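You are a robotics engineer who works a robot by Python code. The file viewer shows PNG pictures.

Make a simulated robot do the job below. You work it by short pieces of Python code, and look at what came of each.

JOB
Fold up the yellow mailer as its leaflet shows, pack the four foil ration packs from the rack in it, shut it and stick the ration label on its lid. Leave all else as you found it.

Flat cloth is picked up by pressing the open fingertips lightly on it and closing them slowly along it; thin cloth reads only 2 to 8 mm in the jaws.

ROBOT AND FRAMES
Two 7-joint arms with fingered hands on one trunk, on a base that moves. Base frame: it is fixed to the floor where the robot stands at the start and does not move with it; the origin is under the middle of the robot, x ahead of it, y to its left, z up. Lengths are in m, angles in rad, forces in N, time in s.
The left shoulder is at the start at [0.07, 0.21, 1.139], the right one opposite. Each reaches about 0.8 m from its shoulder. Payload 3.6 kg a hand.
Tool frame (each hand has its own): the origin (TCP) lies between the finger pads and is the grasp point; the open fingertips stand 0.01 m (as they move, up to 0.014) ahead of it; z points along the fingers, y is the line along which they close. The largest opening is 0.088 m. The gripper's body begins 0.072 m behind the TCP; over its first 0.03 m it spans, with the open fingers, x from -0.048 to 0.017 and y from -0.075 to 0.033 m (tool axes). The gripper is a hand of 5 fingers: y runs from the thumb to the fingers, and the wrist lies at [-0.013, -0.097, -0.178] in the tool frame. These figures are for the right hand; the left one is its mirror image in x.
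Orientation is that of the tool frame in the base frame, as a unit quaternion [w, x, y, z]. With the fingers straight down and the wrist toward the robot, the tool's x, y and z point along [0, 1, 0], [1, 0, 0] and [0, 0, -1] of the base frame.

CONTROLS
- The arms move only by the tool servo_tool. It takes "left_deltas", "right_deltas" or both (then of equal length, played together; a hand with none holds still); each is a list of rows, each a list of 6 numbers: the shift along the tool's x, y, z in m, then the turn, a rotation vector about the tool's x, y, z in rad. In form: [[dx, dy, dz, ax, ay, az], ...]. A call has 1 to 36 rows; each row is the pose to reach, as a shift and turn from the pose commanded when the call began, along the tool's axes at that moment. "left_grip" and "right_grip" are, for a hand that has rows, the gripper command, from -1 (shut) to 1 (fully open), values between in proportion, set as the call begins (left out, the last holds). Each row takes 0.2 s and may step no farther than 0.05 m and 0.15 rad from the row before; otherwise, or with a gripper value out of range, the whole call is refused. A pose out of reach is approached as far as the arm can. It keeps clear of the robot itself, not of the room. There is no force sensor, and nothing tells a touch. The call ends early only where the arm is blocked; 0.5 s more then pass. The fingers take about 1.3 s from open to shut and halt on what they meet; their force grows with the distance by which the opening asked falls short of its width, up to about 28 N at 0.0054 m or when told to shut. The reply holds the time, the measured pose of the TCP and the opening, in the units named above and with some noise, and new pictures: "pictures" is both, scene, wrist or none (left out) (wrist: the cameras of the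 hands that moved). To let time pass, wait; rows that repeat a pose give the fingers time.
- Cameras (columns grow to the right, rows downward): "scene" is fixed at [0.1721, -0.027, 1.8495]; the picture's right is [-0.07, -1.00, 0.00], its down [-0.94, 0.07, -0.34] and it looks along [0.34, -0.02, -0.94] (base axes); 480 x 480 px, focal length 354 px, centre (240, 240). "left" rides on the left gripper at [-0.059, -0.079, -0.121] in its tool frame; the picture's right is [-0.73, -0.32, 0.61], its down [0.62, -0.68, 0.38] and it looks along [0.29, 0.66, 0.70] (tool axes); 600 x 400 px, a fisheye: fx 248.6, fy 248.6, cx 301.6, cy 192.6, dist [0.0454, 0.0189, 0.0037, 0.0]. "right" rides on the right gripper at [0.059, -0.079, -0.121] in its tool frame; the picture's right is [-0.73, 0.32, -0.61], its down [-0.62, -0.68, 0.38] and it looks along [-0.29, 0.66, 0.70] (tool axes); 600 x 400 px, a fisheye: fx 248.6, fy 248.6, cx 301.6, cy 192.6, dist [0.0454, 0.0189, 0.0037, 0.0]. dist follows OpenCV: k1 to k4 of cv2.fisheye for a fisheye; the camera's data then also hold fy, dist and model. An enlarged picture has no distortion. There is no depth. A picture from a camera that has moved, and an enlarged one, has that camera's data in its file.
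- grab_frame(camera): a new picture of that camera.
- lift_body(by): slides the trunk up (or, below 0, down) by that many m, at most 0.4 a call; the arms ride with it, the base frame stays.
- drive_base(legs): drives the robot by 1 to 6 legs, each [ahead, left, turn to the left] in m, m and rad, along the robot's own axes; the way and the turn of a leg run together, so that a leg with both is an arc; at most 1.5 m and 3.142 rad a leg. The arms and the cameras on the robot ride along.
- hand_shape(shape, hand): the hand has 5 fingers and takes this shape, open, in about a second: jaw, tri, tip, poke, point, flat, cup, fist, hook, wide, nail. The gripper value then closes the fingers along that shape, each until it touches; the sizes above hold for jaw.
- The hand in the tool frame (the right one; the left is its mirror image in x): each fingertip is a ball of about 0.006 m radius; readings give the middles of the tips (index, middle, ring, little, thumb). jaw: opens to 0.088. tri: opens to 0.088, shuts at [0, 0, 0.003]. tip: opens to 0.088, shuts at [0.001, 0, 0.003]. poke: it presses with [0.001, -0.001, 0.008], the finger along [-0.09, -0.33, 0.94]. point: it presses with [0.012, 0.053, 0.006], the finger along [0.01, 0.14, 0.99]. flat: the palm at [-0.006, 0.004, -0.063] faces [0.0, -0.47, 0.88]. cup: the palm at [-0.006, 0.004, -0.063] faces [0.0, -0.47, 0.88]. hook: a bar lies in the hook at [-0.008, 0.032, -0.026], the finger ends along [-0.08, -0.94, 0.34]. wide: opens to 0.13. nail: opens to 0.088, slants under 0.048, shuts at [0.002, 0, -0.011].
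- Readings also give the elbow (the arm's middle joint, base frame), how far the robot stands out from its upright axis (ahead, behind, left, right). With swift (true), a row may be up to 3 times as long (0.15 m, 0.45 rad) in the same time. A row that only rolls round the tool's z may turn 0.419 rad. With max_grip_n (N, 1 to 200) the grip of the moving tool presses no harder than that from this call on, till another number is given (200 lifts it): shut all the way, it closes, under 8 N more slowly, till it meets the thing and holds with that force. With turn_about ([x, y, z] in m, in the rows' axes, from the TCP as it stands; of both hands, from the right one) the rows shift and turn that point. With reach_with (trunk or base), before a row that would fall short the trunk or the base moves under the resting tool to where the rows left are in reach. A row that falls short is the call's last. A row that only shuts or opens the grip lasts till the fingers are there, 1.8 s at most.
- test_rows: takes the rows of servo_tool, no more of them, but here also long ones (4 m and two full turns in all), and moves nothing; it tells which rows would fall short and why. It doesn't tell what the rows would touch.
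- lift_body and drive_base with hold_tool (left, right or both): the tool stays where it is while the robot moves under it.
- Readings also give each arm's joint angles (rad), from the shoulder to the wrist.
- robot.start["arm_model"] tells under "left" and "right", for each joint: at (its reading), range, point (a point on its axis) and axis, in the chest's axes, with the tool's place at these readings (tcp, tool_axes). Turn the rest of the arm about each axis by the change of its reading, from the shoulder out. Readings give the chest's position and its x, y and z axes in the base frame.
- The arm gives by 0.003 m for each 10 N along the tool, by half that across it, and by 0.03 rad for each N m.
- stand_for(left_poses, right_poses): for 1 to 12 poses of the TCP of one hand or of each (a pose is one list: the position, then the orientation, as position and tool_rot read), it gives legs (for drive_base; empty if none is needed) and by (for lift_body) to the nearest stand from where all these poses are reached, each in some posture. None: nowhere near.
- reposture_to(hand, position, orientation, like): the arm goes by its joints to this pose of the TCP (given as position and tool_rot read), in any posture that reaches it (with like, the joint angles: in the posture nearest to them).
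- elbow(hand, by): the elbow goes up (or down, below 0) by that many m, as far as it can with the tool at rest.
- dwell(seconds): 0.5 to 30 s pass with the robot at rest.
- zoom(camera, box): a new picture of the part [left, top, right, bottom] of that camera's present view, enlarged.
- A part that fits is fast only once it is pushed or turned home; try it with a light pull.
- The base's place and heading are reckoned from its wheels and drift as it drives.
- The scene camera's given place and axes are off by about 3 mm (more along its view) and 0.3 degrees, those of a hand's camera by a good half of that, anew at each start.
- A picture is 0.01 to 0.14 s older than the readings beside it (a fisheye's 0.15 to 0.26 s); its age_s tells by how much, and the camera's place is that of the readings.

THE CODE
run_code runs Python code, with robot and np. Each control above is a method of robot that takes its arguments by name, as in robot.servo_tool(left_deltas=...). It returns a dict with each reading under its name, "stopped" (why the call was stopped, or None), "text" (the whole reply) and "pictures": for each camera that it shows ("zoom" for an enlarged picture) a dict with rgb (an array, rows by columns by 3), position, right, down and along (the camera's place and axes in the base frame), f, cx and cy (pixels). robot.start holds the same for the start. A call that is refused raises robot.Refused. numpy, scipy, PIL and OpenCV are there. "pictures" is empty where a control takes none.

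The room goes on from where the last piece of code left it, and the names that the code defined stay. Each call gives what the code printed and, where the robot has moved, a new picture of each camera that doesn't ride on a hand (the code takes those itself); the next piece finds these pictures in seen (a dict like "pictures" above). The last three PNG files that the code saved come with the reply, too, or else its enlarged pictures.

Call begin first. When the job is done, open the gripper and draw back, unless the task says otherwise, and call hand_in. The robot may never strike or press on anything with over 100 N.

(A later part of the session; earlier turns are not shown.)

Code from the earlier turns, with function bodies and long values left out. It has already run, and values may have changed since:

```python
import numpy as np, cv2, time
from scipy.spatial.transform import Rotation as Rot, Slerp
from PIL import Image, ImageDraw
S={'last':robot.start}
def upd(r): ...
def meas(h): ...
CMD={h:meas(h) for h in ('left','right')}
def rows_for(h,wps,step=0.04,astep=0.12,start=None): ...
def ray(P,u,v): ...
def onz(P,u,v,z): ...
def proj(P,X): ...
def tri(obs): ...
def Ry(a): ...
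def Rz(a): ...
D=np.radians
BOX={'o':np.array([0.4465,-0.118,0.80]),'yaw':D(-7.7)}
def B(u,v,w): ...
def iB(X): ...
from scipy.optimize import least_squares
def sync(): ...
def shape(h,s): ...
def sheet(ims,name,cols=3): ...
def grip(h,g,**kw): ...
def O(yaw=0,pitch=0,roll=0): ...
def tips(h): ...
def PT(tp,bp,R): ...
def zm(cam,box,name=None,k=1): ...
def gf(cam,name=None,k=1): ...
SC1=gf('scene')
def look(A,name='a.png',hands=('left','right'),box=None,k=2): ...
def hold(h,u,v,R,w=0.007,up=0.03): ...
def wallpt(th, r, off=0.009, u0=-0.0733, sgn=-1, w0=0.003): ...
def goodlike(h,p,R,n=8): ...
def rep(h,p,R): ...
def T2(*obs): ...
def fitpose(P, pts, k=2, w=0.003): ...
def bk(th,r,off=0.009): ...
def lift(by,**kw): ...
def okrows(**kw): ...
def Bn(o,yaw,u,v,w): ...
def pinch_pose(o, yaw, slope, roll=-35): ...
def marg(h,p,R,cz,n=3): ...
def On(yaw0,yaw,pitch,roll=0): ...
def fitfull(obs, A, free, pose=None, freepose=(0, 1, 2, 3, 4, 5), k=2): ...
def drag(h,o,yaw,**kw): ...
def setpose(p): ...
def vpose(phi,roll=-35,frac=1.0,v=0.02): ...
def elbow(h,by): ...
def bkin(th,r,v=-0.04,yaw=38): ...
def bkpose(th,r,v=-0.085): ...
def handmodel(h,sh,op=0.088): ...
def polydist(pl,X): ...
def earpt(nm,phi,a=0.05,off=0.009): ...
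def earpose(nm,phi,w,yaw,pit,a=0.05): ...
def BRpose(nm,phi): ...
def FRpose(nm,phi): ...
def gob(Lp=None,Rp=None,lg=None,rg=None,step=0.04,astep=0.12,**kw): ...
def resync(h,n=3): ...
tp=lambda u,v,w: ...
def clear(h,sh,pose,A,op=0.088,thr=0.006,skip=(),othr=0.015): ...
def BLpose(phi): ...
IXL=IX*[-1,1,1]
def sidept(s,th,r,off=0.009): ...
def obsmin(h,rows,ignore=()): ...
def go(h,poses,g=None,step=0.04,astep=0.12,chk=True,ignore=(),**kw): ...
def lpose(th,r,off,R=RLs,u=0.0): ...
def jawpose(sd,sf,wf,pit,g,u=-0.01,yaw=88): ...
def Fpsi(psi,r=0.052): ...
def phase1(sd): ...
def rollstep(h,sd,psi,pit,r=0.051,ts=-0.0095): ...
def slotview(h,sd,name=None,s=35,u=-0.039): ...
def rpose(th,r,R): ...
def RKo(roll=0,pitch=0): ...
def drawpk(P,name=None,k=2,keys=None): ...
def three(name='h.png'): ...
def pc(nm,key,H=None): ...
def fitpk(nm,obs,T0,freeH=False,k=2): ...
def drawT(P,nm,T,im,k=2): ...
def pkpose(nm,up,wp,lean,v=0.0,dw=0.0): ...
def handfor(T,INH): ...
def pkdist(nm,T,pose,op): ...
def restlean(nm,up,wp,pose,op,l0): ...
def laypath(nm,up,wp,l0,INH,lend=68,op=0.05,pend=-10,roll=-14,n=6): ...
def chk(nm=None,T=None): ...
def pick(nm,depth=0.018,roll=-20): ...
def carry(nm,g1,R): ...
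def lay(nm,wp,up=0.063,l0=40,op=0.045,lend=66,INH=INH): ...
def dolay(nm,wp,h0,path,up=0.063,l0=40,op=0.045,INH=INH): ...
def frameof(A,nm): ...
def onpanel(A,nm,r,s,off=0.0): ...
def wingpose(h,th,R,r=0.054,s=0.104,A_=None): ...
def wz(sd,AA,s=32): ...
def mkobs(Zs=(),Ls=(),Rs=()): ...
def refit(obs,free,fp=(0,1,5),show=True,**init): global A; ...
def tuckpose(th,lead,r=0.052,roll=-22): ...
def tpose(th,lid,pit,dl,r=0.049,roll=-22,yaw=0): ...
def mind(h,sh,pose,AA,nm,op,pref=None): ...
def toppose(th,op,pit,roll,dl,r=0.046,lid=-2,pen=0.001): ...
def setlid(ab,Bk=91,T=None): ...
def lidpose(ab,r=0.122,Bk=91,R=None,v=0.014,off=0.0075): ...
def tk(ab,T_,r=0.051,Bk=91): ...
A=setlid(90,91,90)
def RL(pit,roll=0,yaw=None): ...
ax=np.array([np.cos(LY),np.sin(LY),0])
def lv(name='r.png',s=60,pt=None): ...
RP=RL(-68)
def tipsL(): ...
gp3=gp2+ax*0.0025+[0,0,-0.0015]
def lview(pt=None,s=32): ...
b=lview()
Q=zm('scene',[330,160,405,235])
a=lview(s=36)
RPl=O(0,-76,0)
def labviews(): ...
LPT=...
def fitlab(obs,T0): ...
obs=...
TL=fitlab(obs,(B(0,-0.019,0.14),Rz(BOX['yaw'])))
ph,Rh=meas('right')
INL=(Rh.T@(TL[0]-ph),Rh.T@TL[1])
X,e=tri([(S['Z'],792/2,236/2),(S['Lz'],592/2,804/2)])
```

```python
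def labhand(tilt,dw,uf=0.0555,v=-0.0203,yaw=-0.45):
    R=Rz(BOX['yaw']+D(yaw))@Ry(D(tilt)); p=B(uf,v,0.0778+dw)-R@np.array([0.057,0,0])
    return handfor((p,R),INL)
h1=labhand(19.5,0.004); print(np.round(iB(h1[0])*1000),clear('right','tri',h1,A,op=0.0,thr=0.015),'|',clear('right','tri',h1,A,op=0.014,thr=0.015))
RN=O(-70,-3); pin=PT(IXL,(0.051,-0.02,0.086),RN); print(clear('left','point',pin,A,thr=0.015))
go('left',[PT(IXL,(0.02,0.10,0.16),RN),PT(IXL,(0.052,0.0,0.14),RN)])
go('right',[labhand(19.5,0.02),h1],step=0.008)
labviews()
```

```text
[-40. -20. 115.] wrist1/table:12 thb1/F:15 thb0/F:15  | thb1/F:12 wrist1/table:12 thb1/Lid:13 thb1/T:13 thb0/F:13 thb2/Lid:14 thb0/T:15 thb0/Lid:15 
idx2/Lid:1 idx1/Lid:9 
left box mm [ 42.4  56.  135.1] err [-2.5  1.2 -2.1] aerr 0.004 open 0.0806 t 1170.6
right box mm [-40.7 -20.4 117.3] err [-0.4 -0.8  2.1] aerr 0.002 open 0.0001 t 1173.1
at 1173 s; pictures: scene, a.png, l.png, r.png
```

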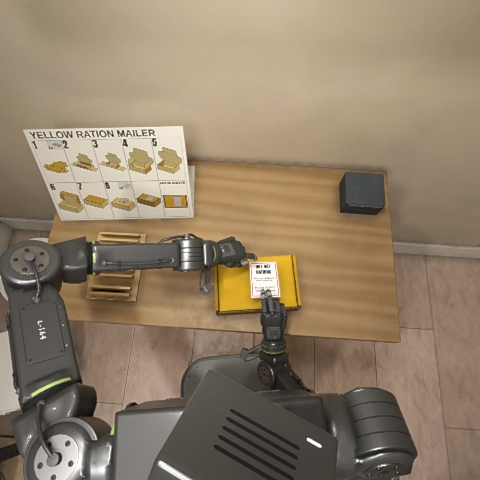

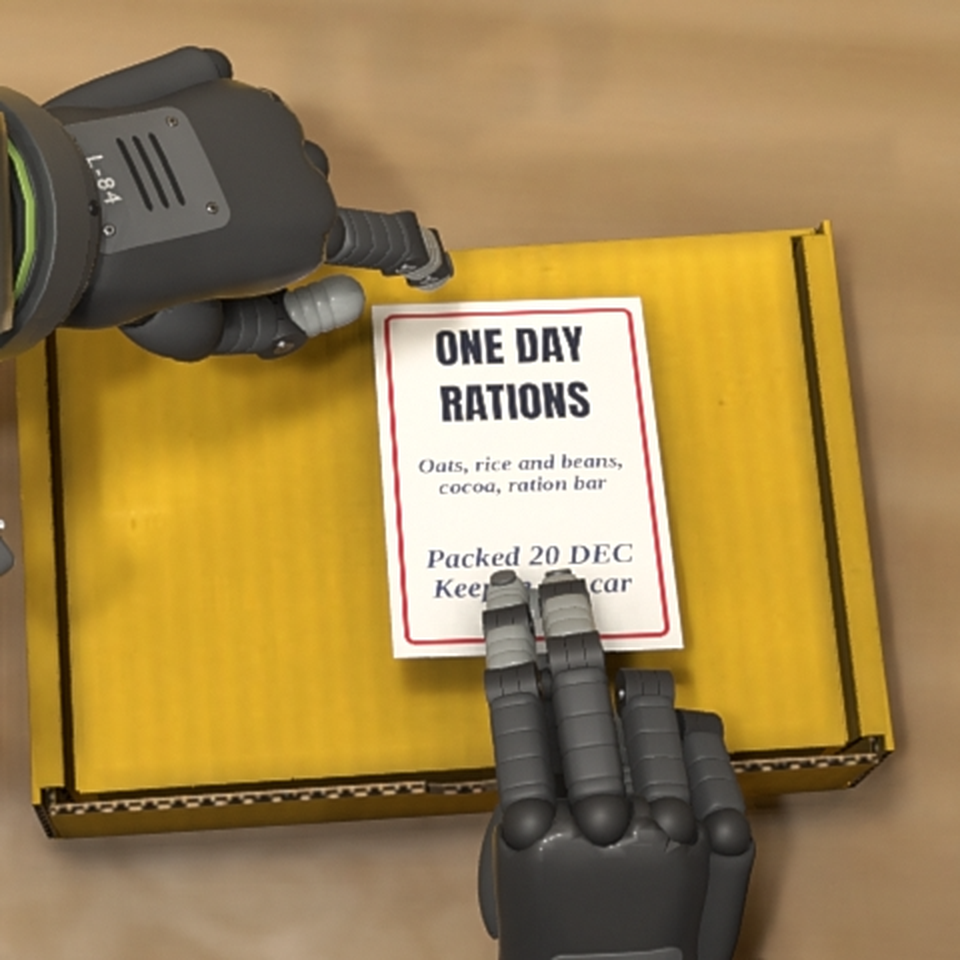

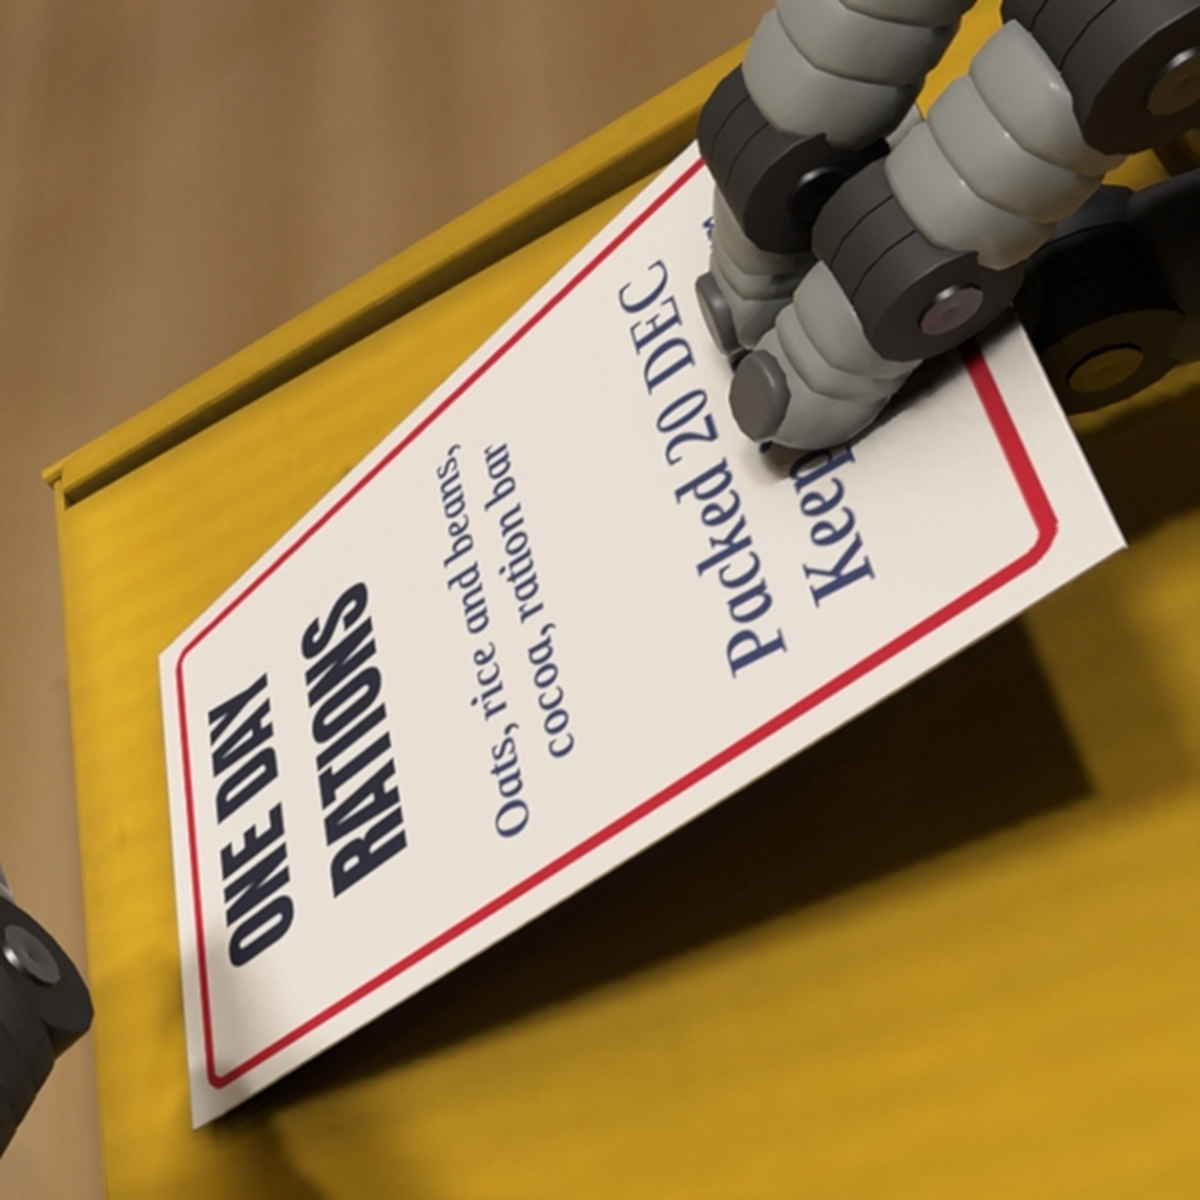

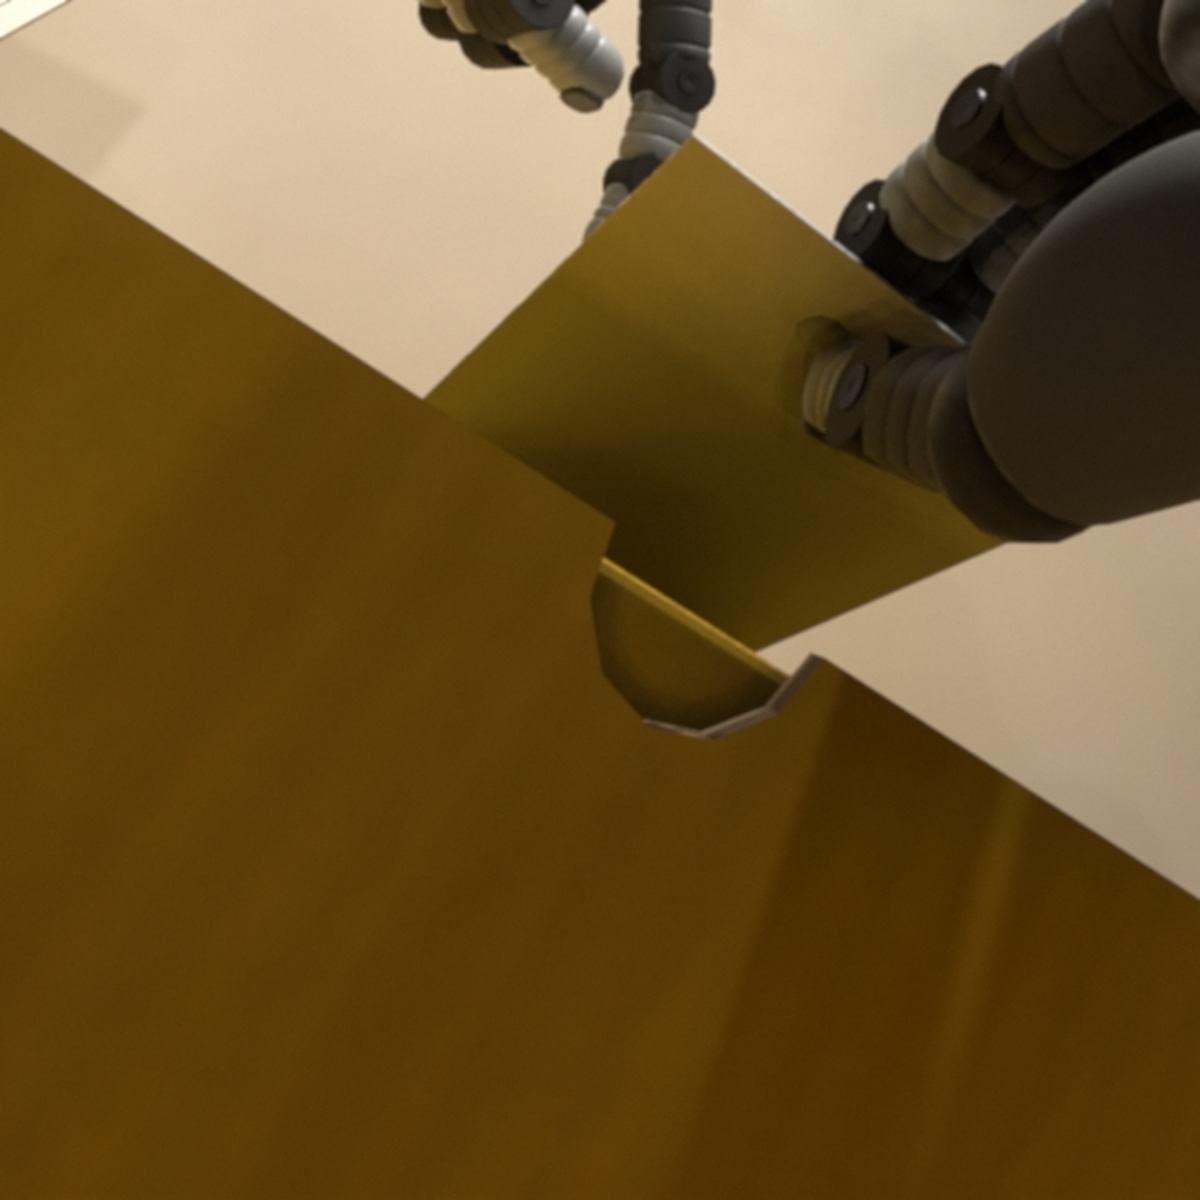

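```python
obs=[(S['Z'],'FL',372,306),(S['Z'],'FR',640,297),(S['Z'],'NL',393,658),(S['Z'],'NR',683,648),(S['Lz'],'FL',193,1130),(S['Lz'],'NL',1128,546),(S['Lz'],'FR',159,656),(S['Rz'],'NL',694,136)]
TL=fitlab(obs,(B(0,-0.019,0.10),Rz(BOX['yaw'])@Ry(D(19))))
ph,Rh=meas('right'); INL=(Rh.T@(TL[0]-ph),Rh.T@TL[1]); print(np.round(INL[0]*1000,1))
```

```text
centre [  1.4 -21.2 101.9] xyz [-0.2 20.4 -2.1] res mm [0.1 0.3 0.3 0.1 0.5 0.1 0.2 0.6]
{'FL': [56.1, 14.9, 81.9], 'FR': [53.4, -61.1, 82.1], 'NL': [-50.7, 18.7, 121.6], 'NR': [-53.3, -57.2, 121.9]}
[-0.4 -6.9 44.3]
at 1173 s; pictures: none, as the robot has not moved
```

```python
go('right',[labhand(19.5,0.002)],step=0.003)
e=meas('right')[0]-CMD['right'][0]; h2=labhand(19.0,-0.0005); go('right',[(h2[0]-e,h2[1])],step=0.002)
go('left',[PT(IXL,(0.052,-0.021,0.10),RN)],step=0.015); print(tips('left')[0])
c=proj(SC1,B(0.0,-0.01,0.10)); s=48; Q=zm('scene',[c[0]-s,c[1]-s,c[0]+s,c[1]+s]); im=Image.fromarray(Q['rgb']).resize((960,960),Image.LANCZOS)
def drawtarget(Q,im,k=2):
    d=ImageDraw.Draw(im); R=Rz(BOX['yaw']+D(-0.45)); c=B(-0.0015,-0.0203,0.077)
    d.line([tuple(np.array(proj(Q,c+R@LPT[q]))*k) for q in ('FL','FR','NR','NL','FL')],fill=(0,120,255)); return im
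drawtarget(Q,im).save('a.png')
P=gf('left'); drawtarget(P,Image.fromarray(P['rgb']).resize((1200,800),Image.LANCZOS)).save('l.png')
```

```text
right box mm [-40.8 -20.7 116.3] err [-0.2 -0.4  2.7] aerr 0.003 open 0.0001 t 1173.7
right box mm [-42.5 -20.5 110. ] err [-1.9 -0.6  2.5] aerr 0.006 open 0.0001 t 1174.9
left box mm [43.  33.7 96.2] err [-1.8 -0.1 -1. ] aerr 0.003 open 0.0806 t 1176.2
[ 0.0501 -0.0203  0.0997]
at 1176 s; pictures: scene, a.png, l.png
```

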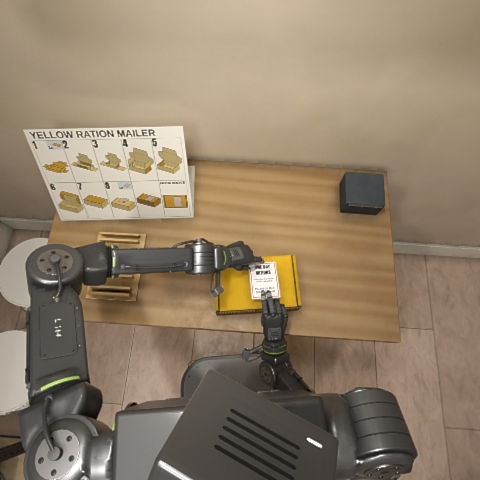

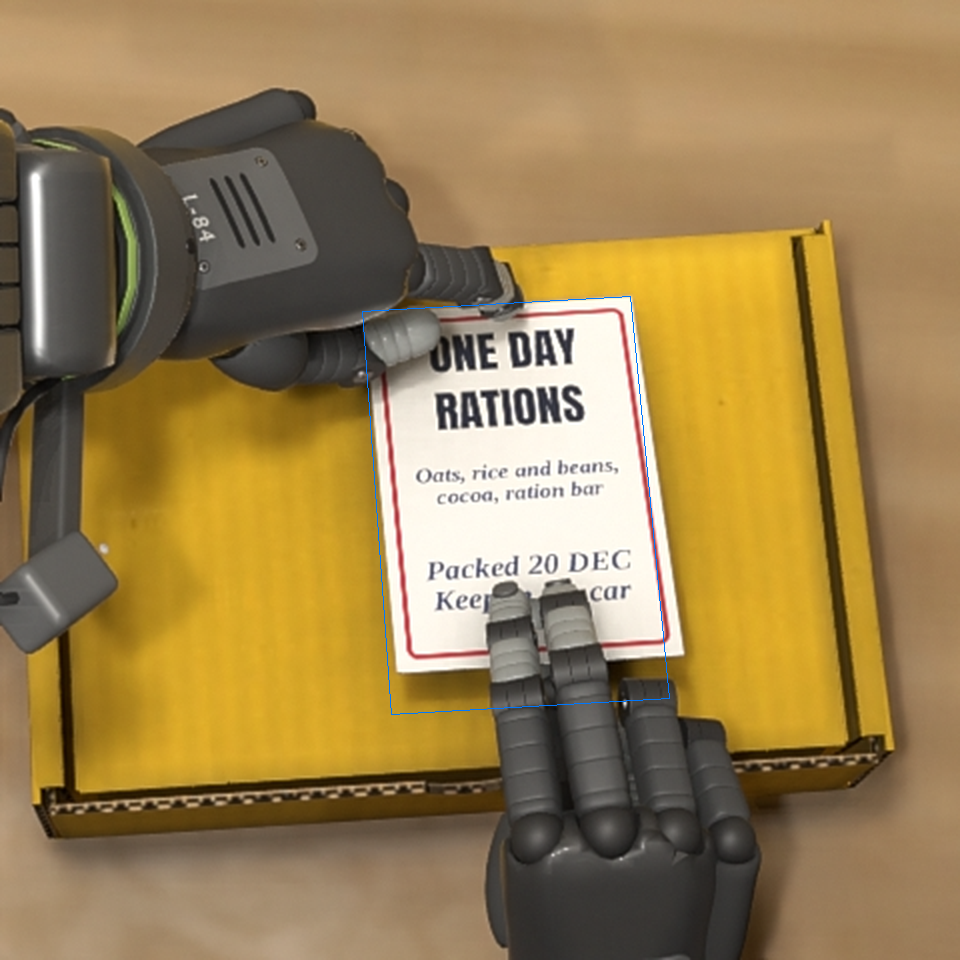

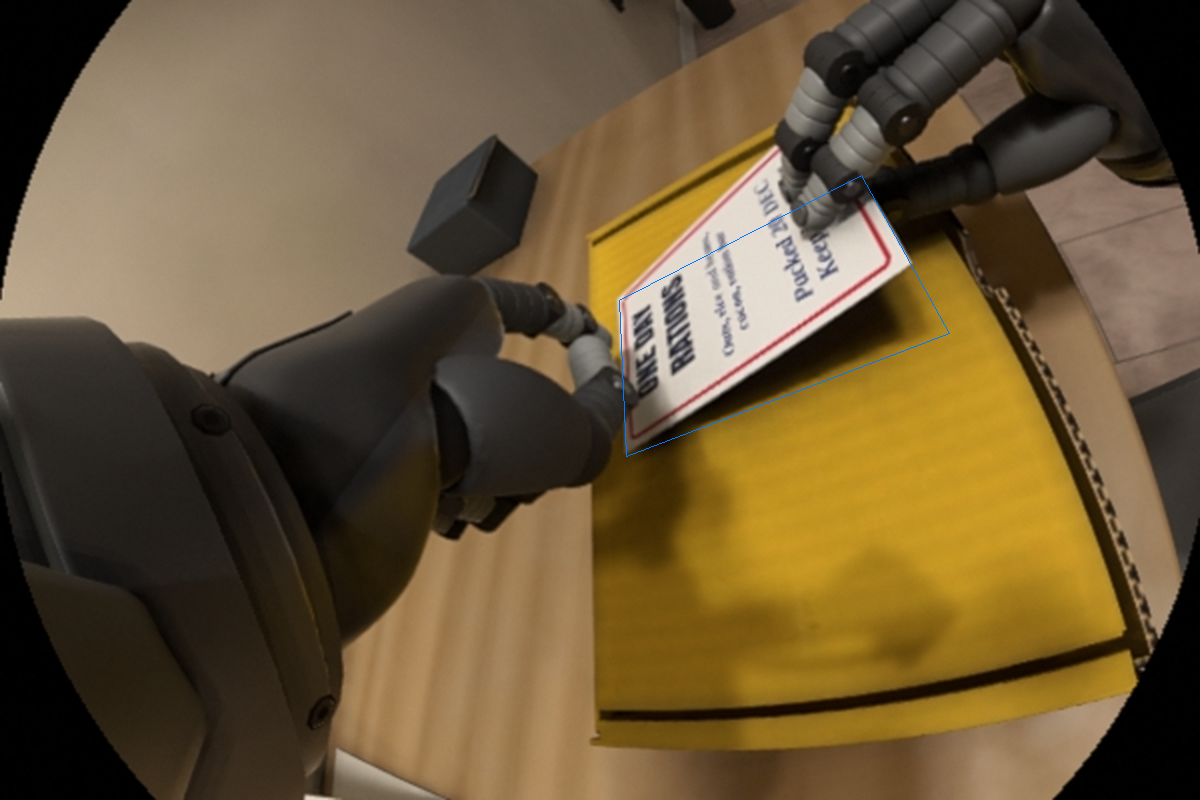

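```python
go('left',[PT(IXL,(0.051,-0.021,0.084),RN)],step=0.004); print(tips('left')[0])
p_,R_=CMD['right']; ub=Rz(BOX['yaw'])@[1,0,0]
print(clear('right','tri',(p_-[0,0,0.0],R_),A,op=0.015,thr=0.012))
go('right',[(p_,R_)],g=-0.68)
upd(robot.dwell(seconds=0.5))
go('left',[PT(IXL,(0.051,-0.021,0.082),RN)],step=0.004,verbose=False)
P=gf('left'); a=drawtarget(P,Image.fromarray(P['rgb']).resize((1200,800),Image.LANCZOS)).crop((500,50,1200,600))
go('right',[(p_-ub*0.03,R_)],step=0.003)
P=gf('left'); b=drawtarget(P,Image.fromarray(P['rgb']).resize((1200,800),Image.LANCZOS)).crop((500,50,1200,600)); sheet([a,b],'l.png',2)
Q=zm('scene',[c[0]-s,c[1]-s,c[0]+s,c[1]+s]); drawtarget(Q,Image.fromarray(Q['rgb']).resize((960,960),Image.LANCZOS)).save('a.png'); print(tips('left')[0])
```

```text
left box mm [42.7 33.9 81.2] err [-1.1  0.1  0. ] aerr 0.006 open 0.0001 t 1177.8
[ 0.0498 -0.0201  0.085 ]
wrist1/table:0 thb1/F:3 thb1/Lid:4 thb1/T:4 thb0/F:5 thb2/Lid:6 thb0/T:8 thb0/Lid:8 
right box mm [-42.6 -20.6 110. ] err [-2.  -0.7  2.5] aerr 0.007 open 0.0158 t 1179.5
right box mm [-71.9 -21.5 109.6] err [-1.3 -1.6  2.1] aerr 0.006 open 0.0145 t 1183.1
[ 0.0499 -0.0176  0.083 ]
at 1183 s; pictures: scene, l.png, a.png
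```

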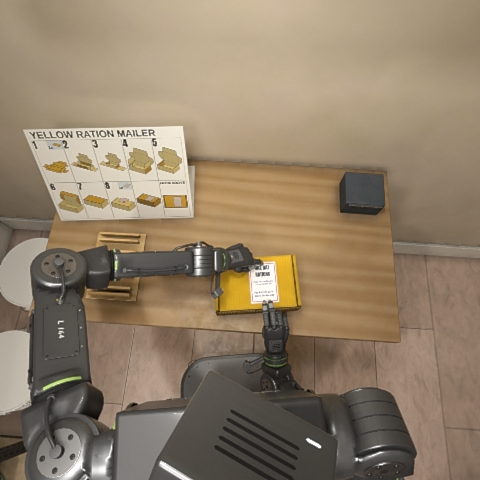

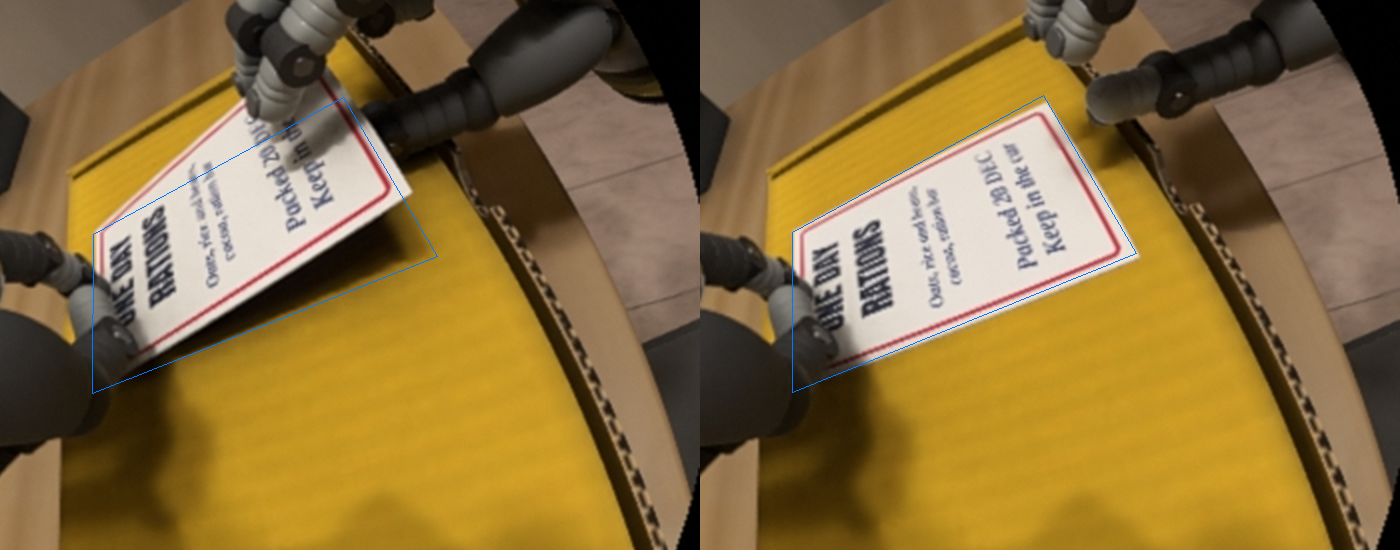

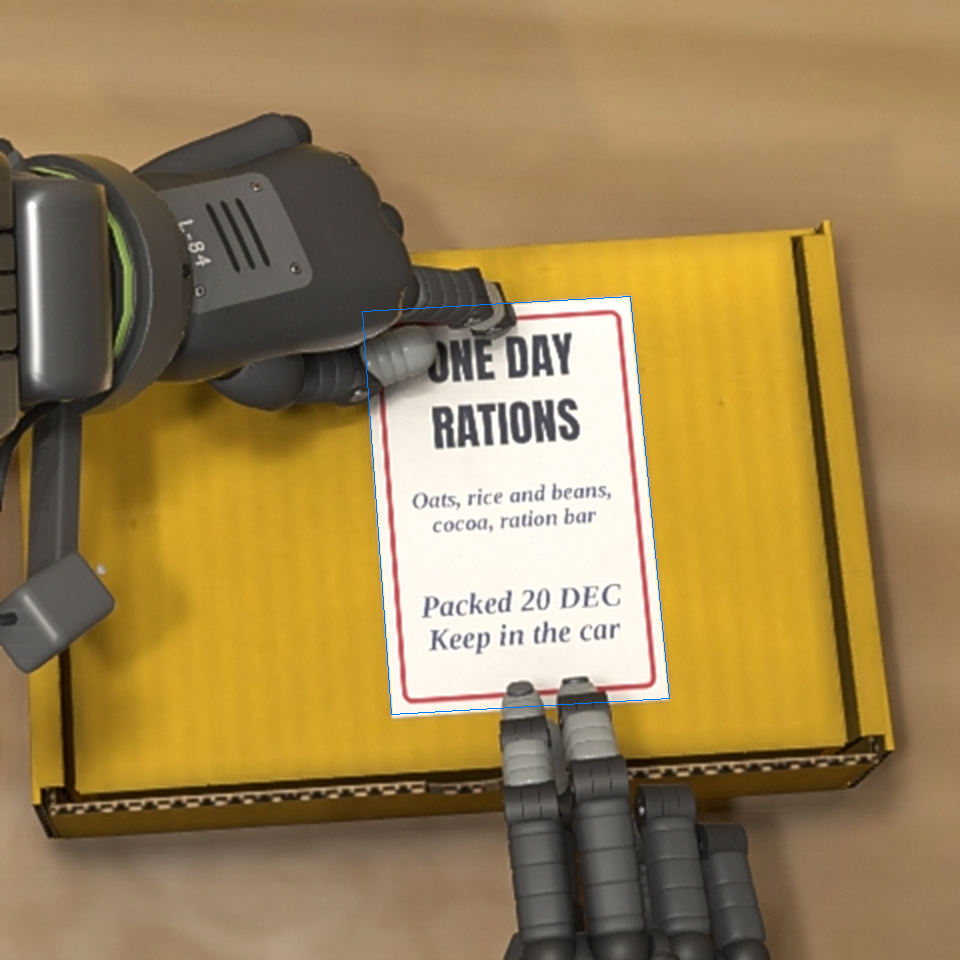

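```python
p_,R_=CMD['right']
go('right',[(B(-0.075,-0.03,0.15),R_),(B(-0.05,-0.12,0.17),O(25,-40,0)),(B(-0.04,-0.14,0.15),O(80,0,0))],step=0.03)
shape('right','jaw'); grip('right',0.0,max_grip_n=200)
print(S['last']['right_joint angles'])
RD=O(88)
def lidw(u): return 0.0757+(u+0.072)/0.144*0.0023
def press(u,v=-0.0203,d=0.005,R=RD,t=1.0):
    w=lidw(u)+0.0005+0.009
    go('right',[(B(u,v,w+0.014),R)],verbose=False)
    go('right',[(B(u,v,w+0.002),R),(B(u,v,w-d),R)],step=0.003)
    upd(robot.dwell(seconds=t)); print(np.round(tips('right')[[0,1,2,4]]*1000).tolist())
    go('right',[(B(u,v,w+0.003),R),(B(u,v,w+0.014),R)],step=0.004,verbose=False)
go('right',[(B(-0.043,-0.06,0.125),RD)])
press(-0.043)
Q=zm('scene',[c[0]-s,c[1]-s,c[0]+s,c[1]+s]); drawtarget(Q,Image.fromarray(Q['rgb']).resize((960,960),Image.LANCZOS)).save('a.png')
```

```text
right box mm [ -43.4 -140.7  150.1] err [-3.4 -0.7  0.1] aerr 0.003 open 0.0145 t 1187.5
right jaw [[0.0046, 0.0493, 0.0021], [-0.0089, 0.0492, 0.0036], [-0.0232, 0.044, 0.0022], [-0.0363, 0.0382, -0.0114], [-0.0004, -0.0494, 0.0027]] 0.0875 None
right box mm [ -43.4 -140.4  150.2] err [-3.4 -0.4  0.2] aerr 0.003 open 0.0391 t 1189.6
[0.016, 1.196, -0.342, 2.178, 1.541, -1.061, -0.833]
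right box mm [-44.7 -60.3 126.4] err [-1.7 -0.3  1.4] aerr 0.005 open 0.0446 t 1190.8
right box mm [-44.2 -20.   84.2] err [-1.2  0.3  3.5] aerr 0.007 open 0.0438 t 1194.1
[[-48.0, 8.0, 82.0], [-34.0, 6.0, 82.0], [-20.0, 8.0, 84.0], [-46.0, -49.0, 81.0]]
at 1197 s; pictures: scene, a.png
```

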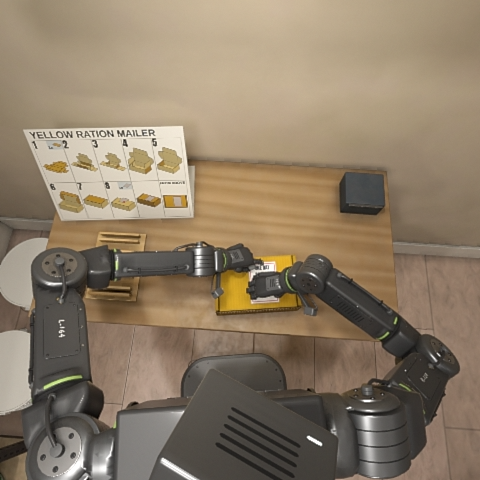

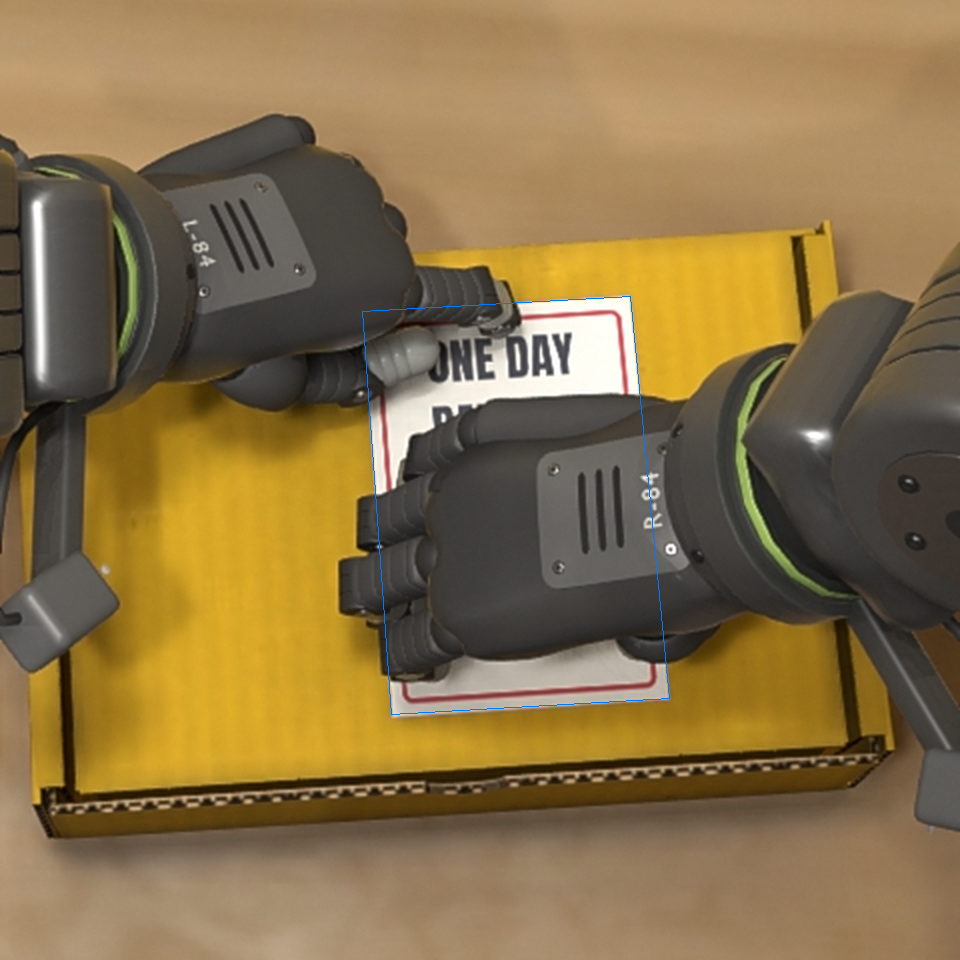

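```python
go('left',[PT(IXL,(0.051,-0.021,0.10),RN)],step=0.005,verbose=False)
go('left',[PT(IXL,(0.051,0.0,0.14),RN),PT(IXL,(0.0,0.15,0.16),O(-60,-10,0))])
for u in (-0.012,0.016,0.032): press(u,d=0.0055)
go('right',[(B(-0.008,-0.0203,0.105),RD)],g=-0.7,verbose=False)
for u in (-0.042,-0.008,0.028): press(u,d=0.0055,t=1.5)
go('right',[(B(0.0,-0.04,0.14),RD),(B(-0.02,-0.19,0.16),O(70))])
Q=zm('scene',[c[0]-s,c[1]-s,c[0]+s,c[1]+s]); drawtarget(Q,Image.fromarray(Q['rgb']).resize((960,960),Image.LANCZOS)).save('a.png')
P=gf('left'); cc=proj(P,B(0,-0.02,0.07)); a=zm('left',[cc[0]-75,cc[1]-75,cc[0]+75,cc[1]+75])
P=gf('right'); cc=proj(P,B(-0.01,-0.02,0.07)); b=zm('right',[cc[0]-75,cc[1]-75,cc[0]+75,cc[1]+75]); sheet([Image.fromarray(a['rgb']),Image.fromarray(b['rgb'])],'h.png',2)
```

```text
left box mm [-18.6 204.7 148.8] err [-2.4  2.7 -1.8] aerr 0.004 open 0.0 t 1200.6
right box mm [-12.8 -19.5  86.2] err [-0.8  0.8  5.5] aerr 0.006 open 0.0439 t 1203.4
[[-17.0, 9.0, 83.0], [-2.0, 8.0, 84.0], [12.0, 9.0, 86.0], [-13.0, -48.0, 83.0]]
right box mm [ 15.3 -19.2  86. ] err [-0.7  1.1  4.9] aerr 0.005 open 0.0447 t 1208.9
[[12.0, 9.0, 83.0], [26.0, 8.0, 83.0], [40.0, 9.0, 85.0], [14.0, -48.0, 83.0]]
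right box mm [ 30.2 -20.2  87. ] err [-1.8  0.1  5.6] aerr 0.005 open 0.0441 t 1214.3
[[26.0, 8.0, 85.0], [41.0, 7.0, 85.0], [55.0, 8.0, 87.0], [29.0, -50.0, 85.0]]
right box mm [-42.8 -20.1  83.8] err [-0.8  0.2  3.6] aerr 0.003 open 0.015 t 1221.0
[[-47.0, -7.0, 80.0], [-32.0, -9.0, 81.0], [-19.0, -9.0, 83.0], [-43.0, -35.0, 82.0]]
right box mm [ -9.5 -19.5  86.3] err [-1.5  0.8  5.6] aerr 0.003 open 0.0143 t 1227.3
[[-14.0, -7.0, 83.0], [1.0, -8.0, 82.0], [15.0, -8.0, 85.0], [-10.0, -32.0, 84.0]]
right box mm [ 26.5 -19.7  87.4] err [-1.5  0.6  6.1] aerr 0.003 open 0.0134 t 1233.1
[[22.0, -6.0, 84.0], [37.0, -8.0, 84.0], [51.0, -8.0, 86.0], [26.0, -34.0, 86.0]]
right box mm [ -19.8 -190.   160.5] err [0.2 0.  0.5] aerr 0.004 open 0.0139 t 1238.0
at 1238 s; pictures: scene, a.png, h.png
```

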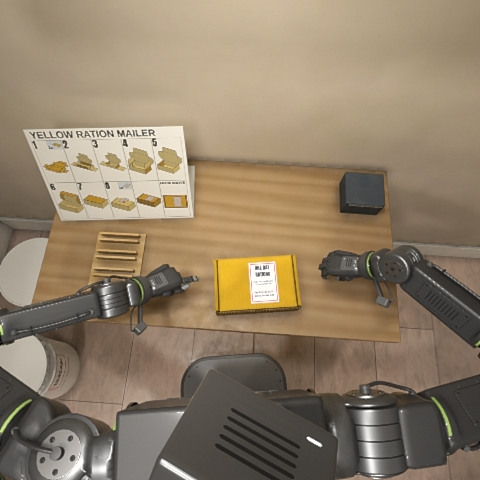

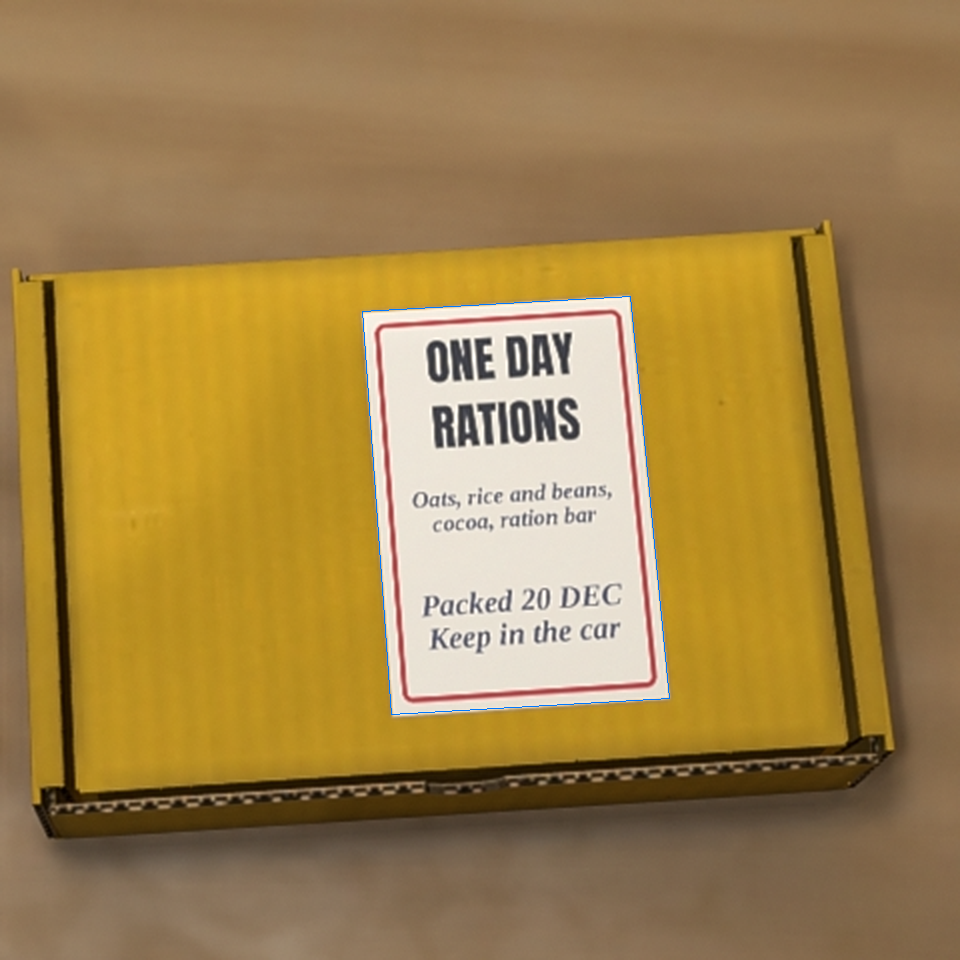

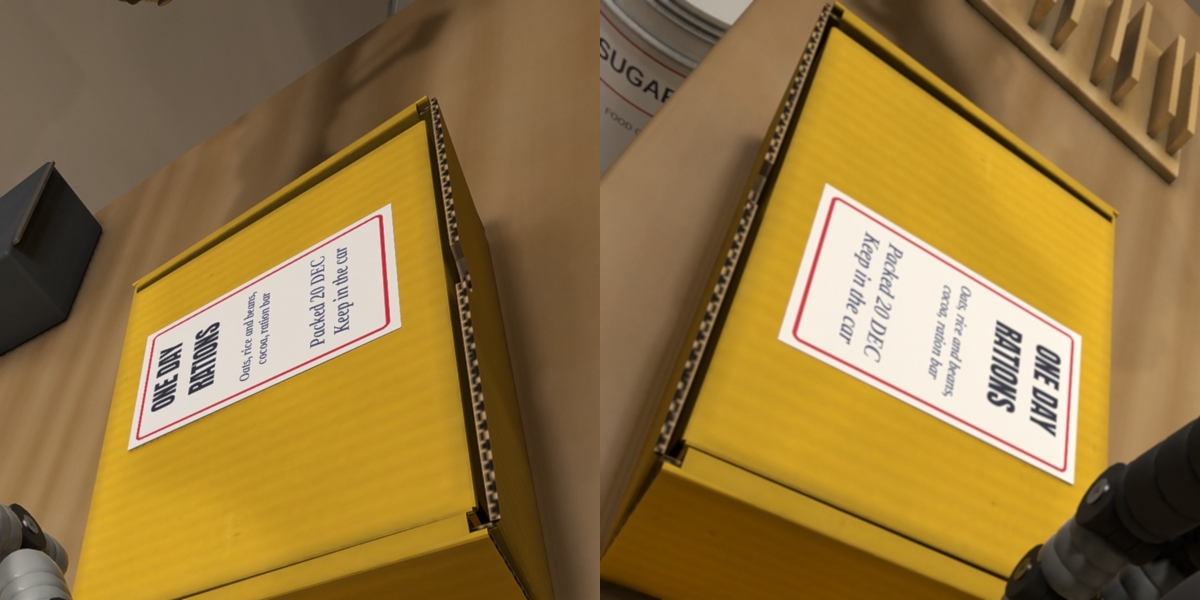

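```python
w=lidw(-0.02)+0.009
go('right',[(B(-0.02,-0.083,0.12),RD),(B(-0.02,-0.083,w+0.004),RD)],verbose=False)
go('right',[(B(-0.02,-0.083,w-0.0045),RD)],step=0.003)
RF=O(-27,-25,0)
for u in (-0.10,-0.078): print(clear('left','point',PT(IXL,(u,0.028,0.064),RF),A,thr=0.008))
go('left',[PT(IXL,(-0.11,0.10,0.14),O(-40,-20,0)),PT(IXL,(-0.105,0.028,0.066),RF)])
go('left',[PT(IXL,(-0.088,0.028,0.064),RF)],step=0.006,verbose=False)
go('left',[PT(IXL,(-0.0765,0.028,0.064),RF)],step=0.002); print(tips('left')[0])
upd(robot.dwell(seconds=2))
go('left',[PT(IXL,(-0.10,0.028,0.066),RF)],step=0.005,verbose=False)
go('left',[PT(IXL,(-0.10,0.05,0.13),O(-40,-15,0)),PT(IXL,(-0.02,0.002,0.11),RN)],verbose=False)
go('left',[PT(IXL,(-0.02,0.002,0.09),RN),PT(IXL,(-0.02,0.002,0.0805),RN)],step=0.004,verbose=False); print(tips('left')[0])
go('left',[PT(IXL,(-0.02,0.010,0.0805),RN)],step=0.002,verbose=False); print(tips('left')[0])
go('left',[PT(IXL,(-0.02,0.010,0.10),RN)],step=0.005,verbose=False)
go('left',[PT(IXL,(-0.02,0.03,0.14),RN),PT(IXL,(0.0,0.15,0.16),O(-60,-10,0))],verbose=False)
go('right',[(B(-0.02,-0.083,0.10),RD)],step=0.004,verbose=False)
go('right',[(B(-0.02,-0.09,0.14),RD),(B(-0.02,-0.19,0.16),O(70))])
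Q=zm('scene',[c[0]-s,c[1]-s,c[0]+s,c[1]+s]); drawtarget(Q,Image.fromarray(Q['rgb']).resize((960,960),Image.LANCZOS)).save('a.png')
P=gf('left'); cc=proj(P,B(0,-0.02,0.07)); a=zm('left',[cc[0]-75,cc[1]-75,cc[0]+75,cc[1]+75])
P=gf('right'); cc=proj(P,B(-0.01,-0.02,0.07)); b=zm('right',[cc[0]-75,cc[1]-75,cc[0]+75,cc[1]+75]); sheet([Image.fromarray(a['rgb']),Image.fromarray(b['rgb'])],'h.png',2)
```

```text
right box mm [-21.  -82.5  85.2] err [-1.   0.5  4.2] aerr 0.003 open 0.0138 t 1240.4
 
idx2/F:-6 idx1/F:-2 idx2/T:-2 idx1/T:2 idx1/Lid:4 idx2/Lid:4 
NOT RUN: ['left hand would fall short: row 3, 4 (row 3: joint 4 at its end (1 is at the shoulder); short by 0.008 m and 0.017 rad; another posture of the arm reaches the last pose; with reach_with the robot looks for a place from which the rows are in reach)']
Traceback (most recent call last):
  File "code182", line 6, in <module>
    go('left',[PT(IXL,(-0.11,0.10,0.14),O(-40,-20,0)),PT(IXL,(-0.105,0.028,0.066),RF)])
    ~~^^^^^^^^^^^^^^^^^^^^^^^^^^^^^^^^^^^^^^^^^^^^^^^^^^^^^^^^^^^^^^^^^^^^^^^^^^^^^^^^^
  File "code77", line 18, in go
    if chk and not okrows(**{h:rows}): raise RuntimeError('unreachable')
                                       ^^^^^^^^^^^^^^^^^^^^^^^^^^^^^^^^^
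RuntimeError: unreachable
at 1240 s; pictures: scene
```

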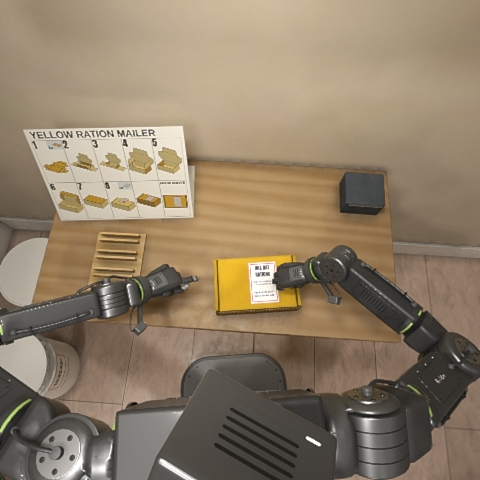

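```python
wp1=[PT(IXL,(-0.05,0.17,0.11),O(-55,-20,0)),PT(IXL,(-0.112,0.13,0.085),O(-45,-25,0)),PT(IXL,(-0.105,0.028,0.066),RF)]
for r_ in rows_for('left',wp1,0.02,0.12):
    t=clear('left','point',r_,A,thr=0.01)
    if t.strip(): print(t)
go('left',wp1)
go('left',[PT(IXL,(-0.088,0.028,0.064),RF)],step=0.006,verbose=False)
go('left',[PT(IXL,(-0.078,0.028,0.064),RF)],step=0.002); print(tips('left')[0])
upd(robot.dwell(seconds=2))
go('left',[PT(IXL,(-0.102,0.028,0.066),RF)],step=0.005,verbose=False)
go('left',[PT(IXL,(-0.10,0.028,0.11),O(-45,-22,0)),PT(IXL,(-0.06,0.015,0.12),O(-60,-12,0)),PT(IXL,(-0.02,0.002,0.11),RN)],verbose=False)
go('left',[PT(IXL,(-0.02,0.002,0.09),RN),PT(IXL,(-0.02,0.002,0.0805),RN)],step=0.004,verbose=False); print(tips('left')[0])
go('left',[PT(IXL,(-0.02,0.010,0.0805),RN)],step=0.002,verbose=False); print(tips('left')[0])
go('left',[PT(IXL,(-0.02,0.010,0.10),RN)],step=0.005,verbose=False)
go('left',[PT(IXL,(-0.02,0.03,0.14),RN),PT(IXL,(0.0,0.15,0.16),O(-60,-10,0))],verbose=False)
go('right',[(B(-0.02,-0.083,0.10),RD)],step=0.004,verbose=False)
go('right',[(B(-0.02,-0.09,0.14),RD),(B(-0.02,-0.19,0.16),O(70))])
Q=zm('scene',[c[0]-s,c[1]-s,c[0]+s,c[1]+s]); drawtarget(Q,Image.fromarray(Q['rgb']).resize((960,960),Image.LANCZOS)).save('a.png')
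P=gf('left'); cc=proj(P,B(0,-0.02,0.07)); a=zm('left',[cc[0]-75,cc[1]-75,cc[0]+75,cc[1]+75])
P=gf('right'); cc=proj(P,B(-0.01,-0.02,0.07)); b=zm('right',[cc[0]-75,cc[1]-75,cc[0]+75,cc[1]+75]); sheet([Image.fromarray(a['rgb']),Image.fromarray(b['rgb'])],'h.png',2)
```

```text
left box mm [-145.9   60.4   43.6] err [-2.7 -0.5  0.4] aerr 0.002 open 0.0 t 1243.2
left box mm [-119.3   61.7   38.9] err [-3.1  0.7 -2.3] aerr 0.005 open 0.0807 t 1246.1
[-0.0838  0.0294  0.0599]
[-0.0213  0.0035  0.0802]
[-0.0208  0.012   0.0805]
right box mm [ -20.2 -190.9  163.7] err [-0.2 -0.9  3.7] aerr 0.005 open 0.0141 t 1262.1
at 1262 s; pictures: scene, a.png, h.png
```

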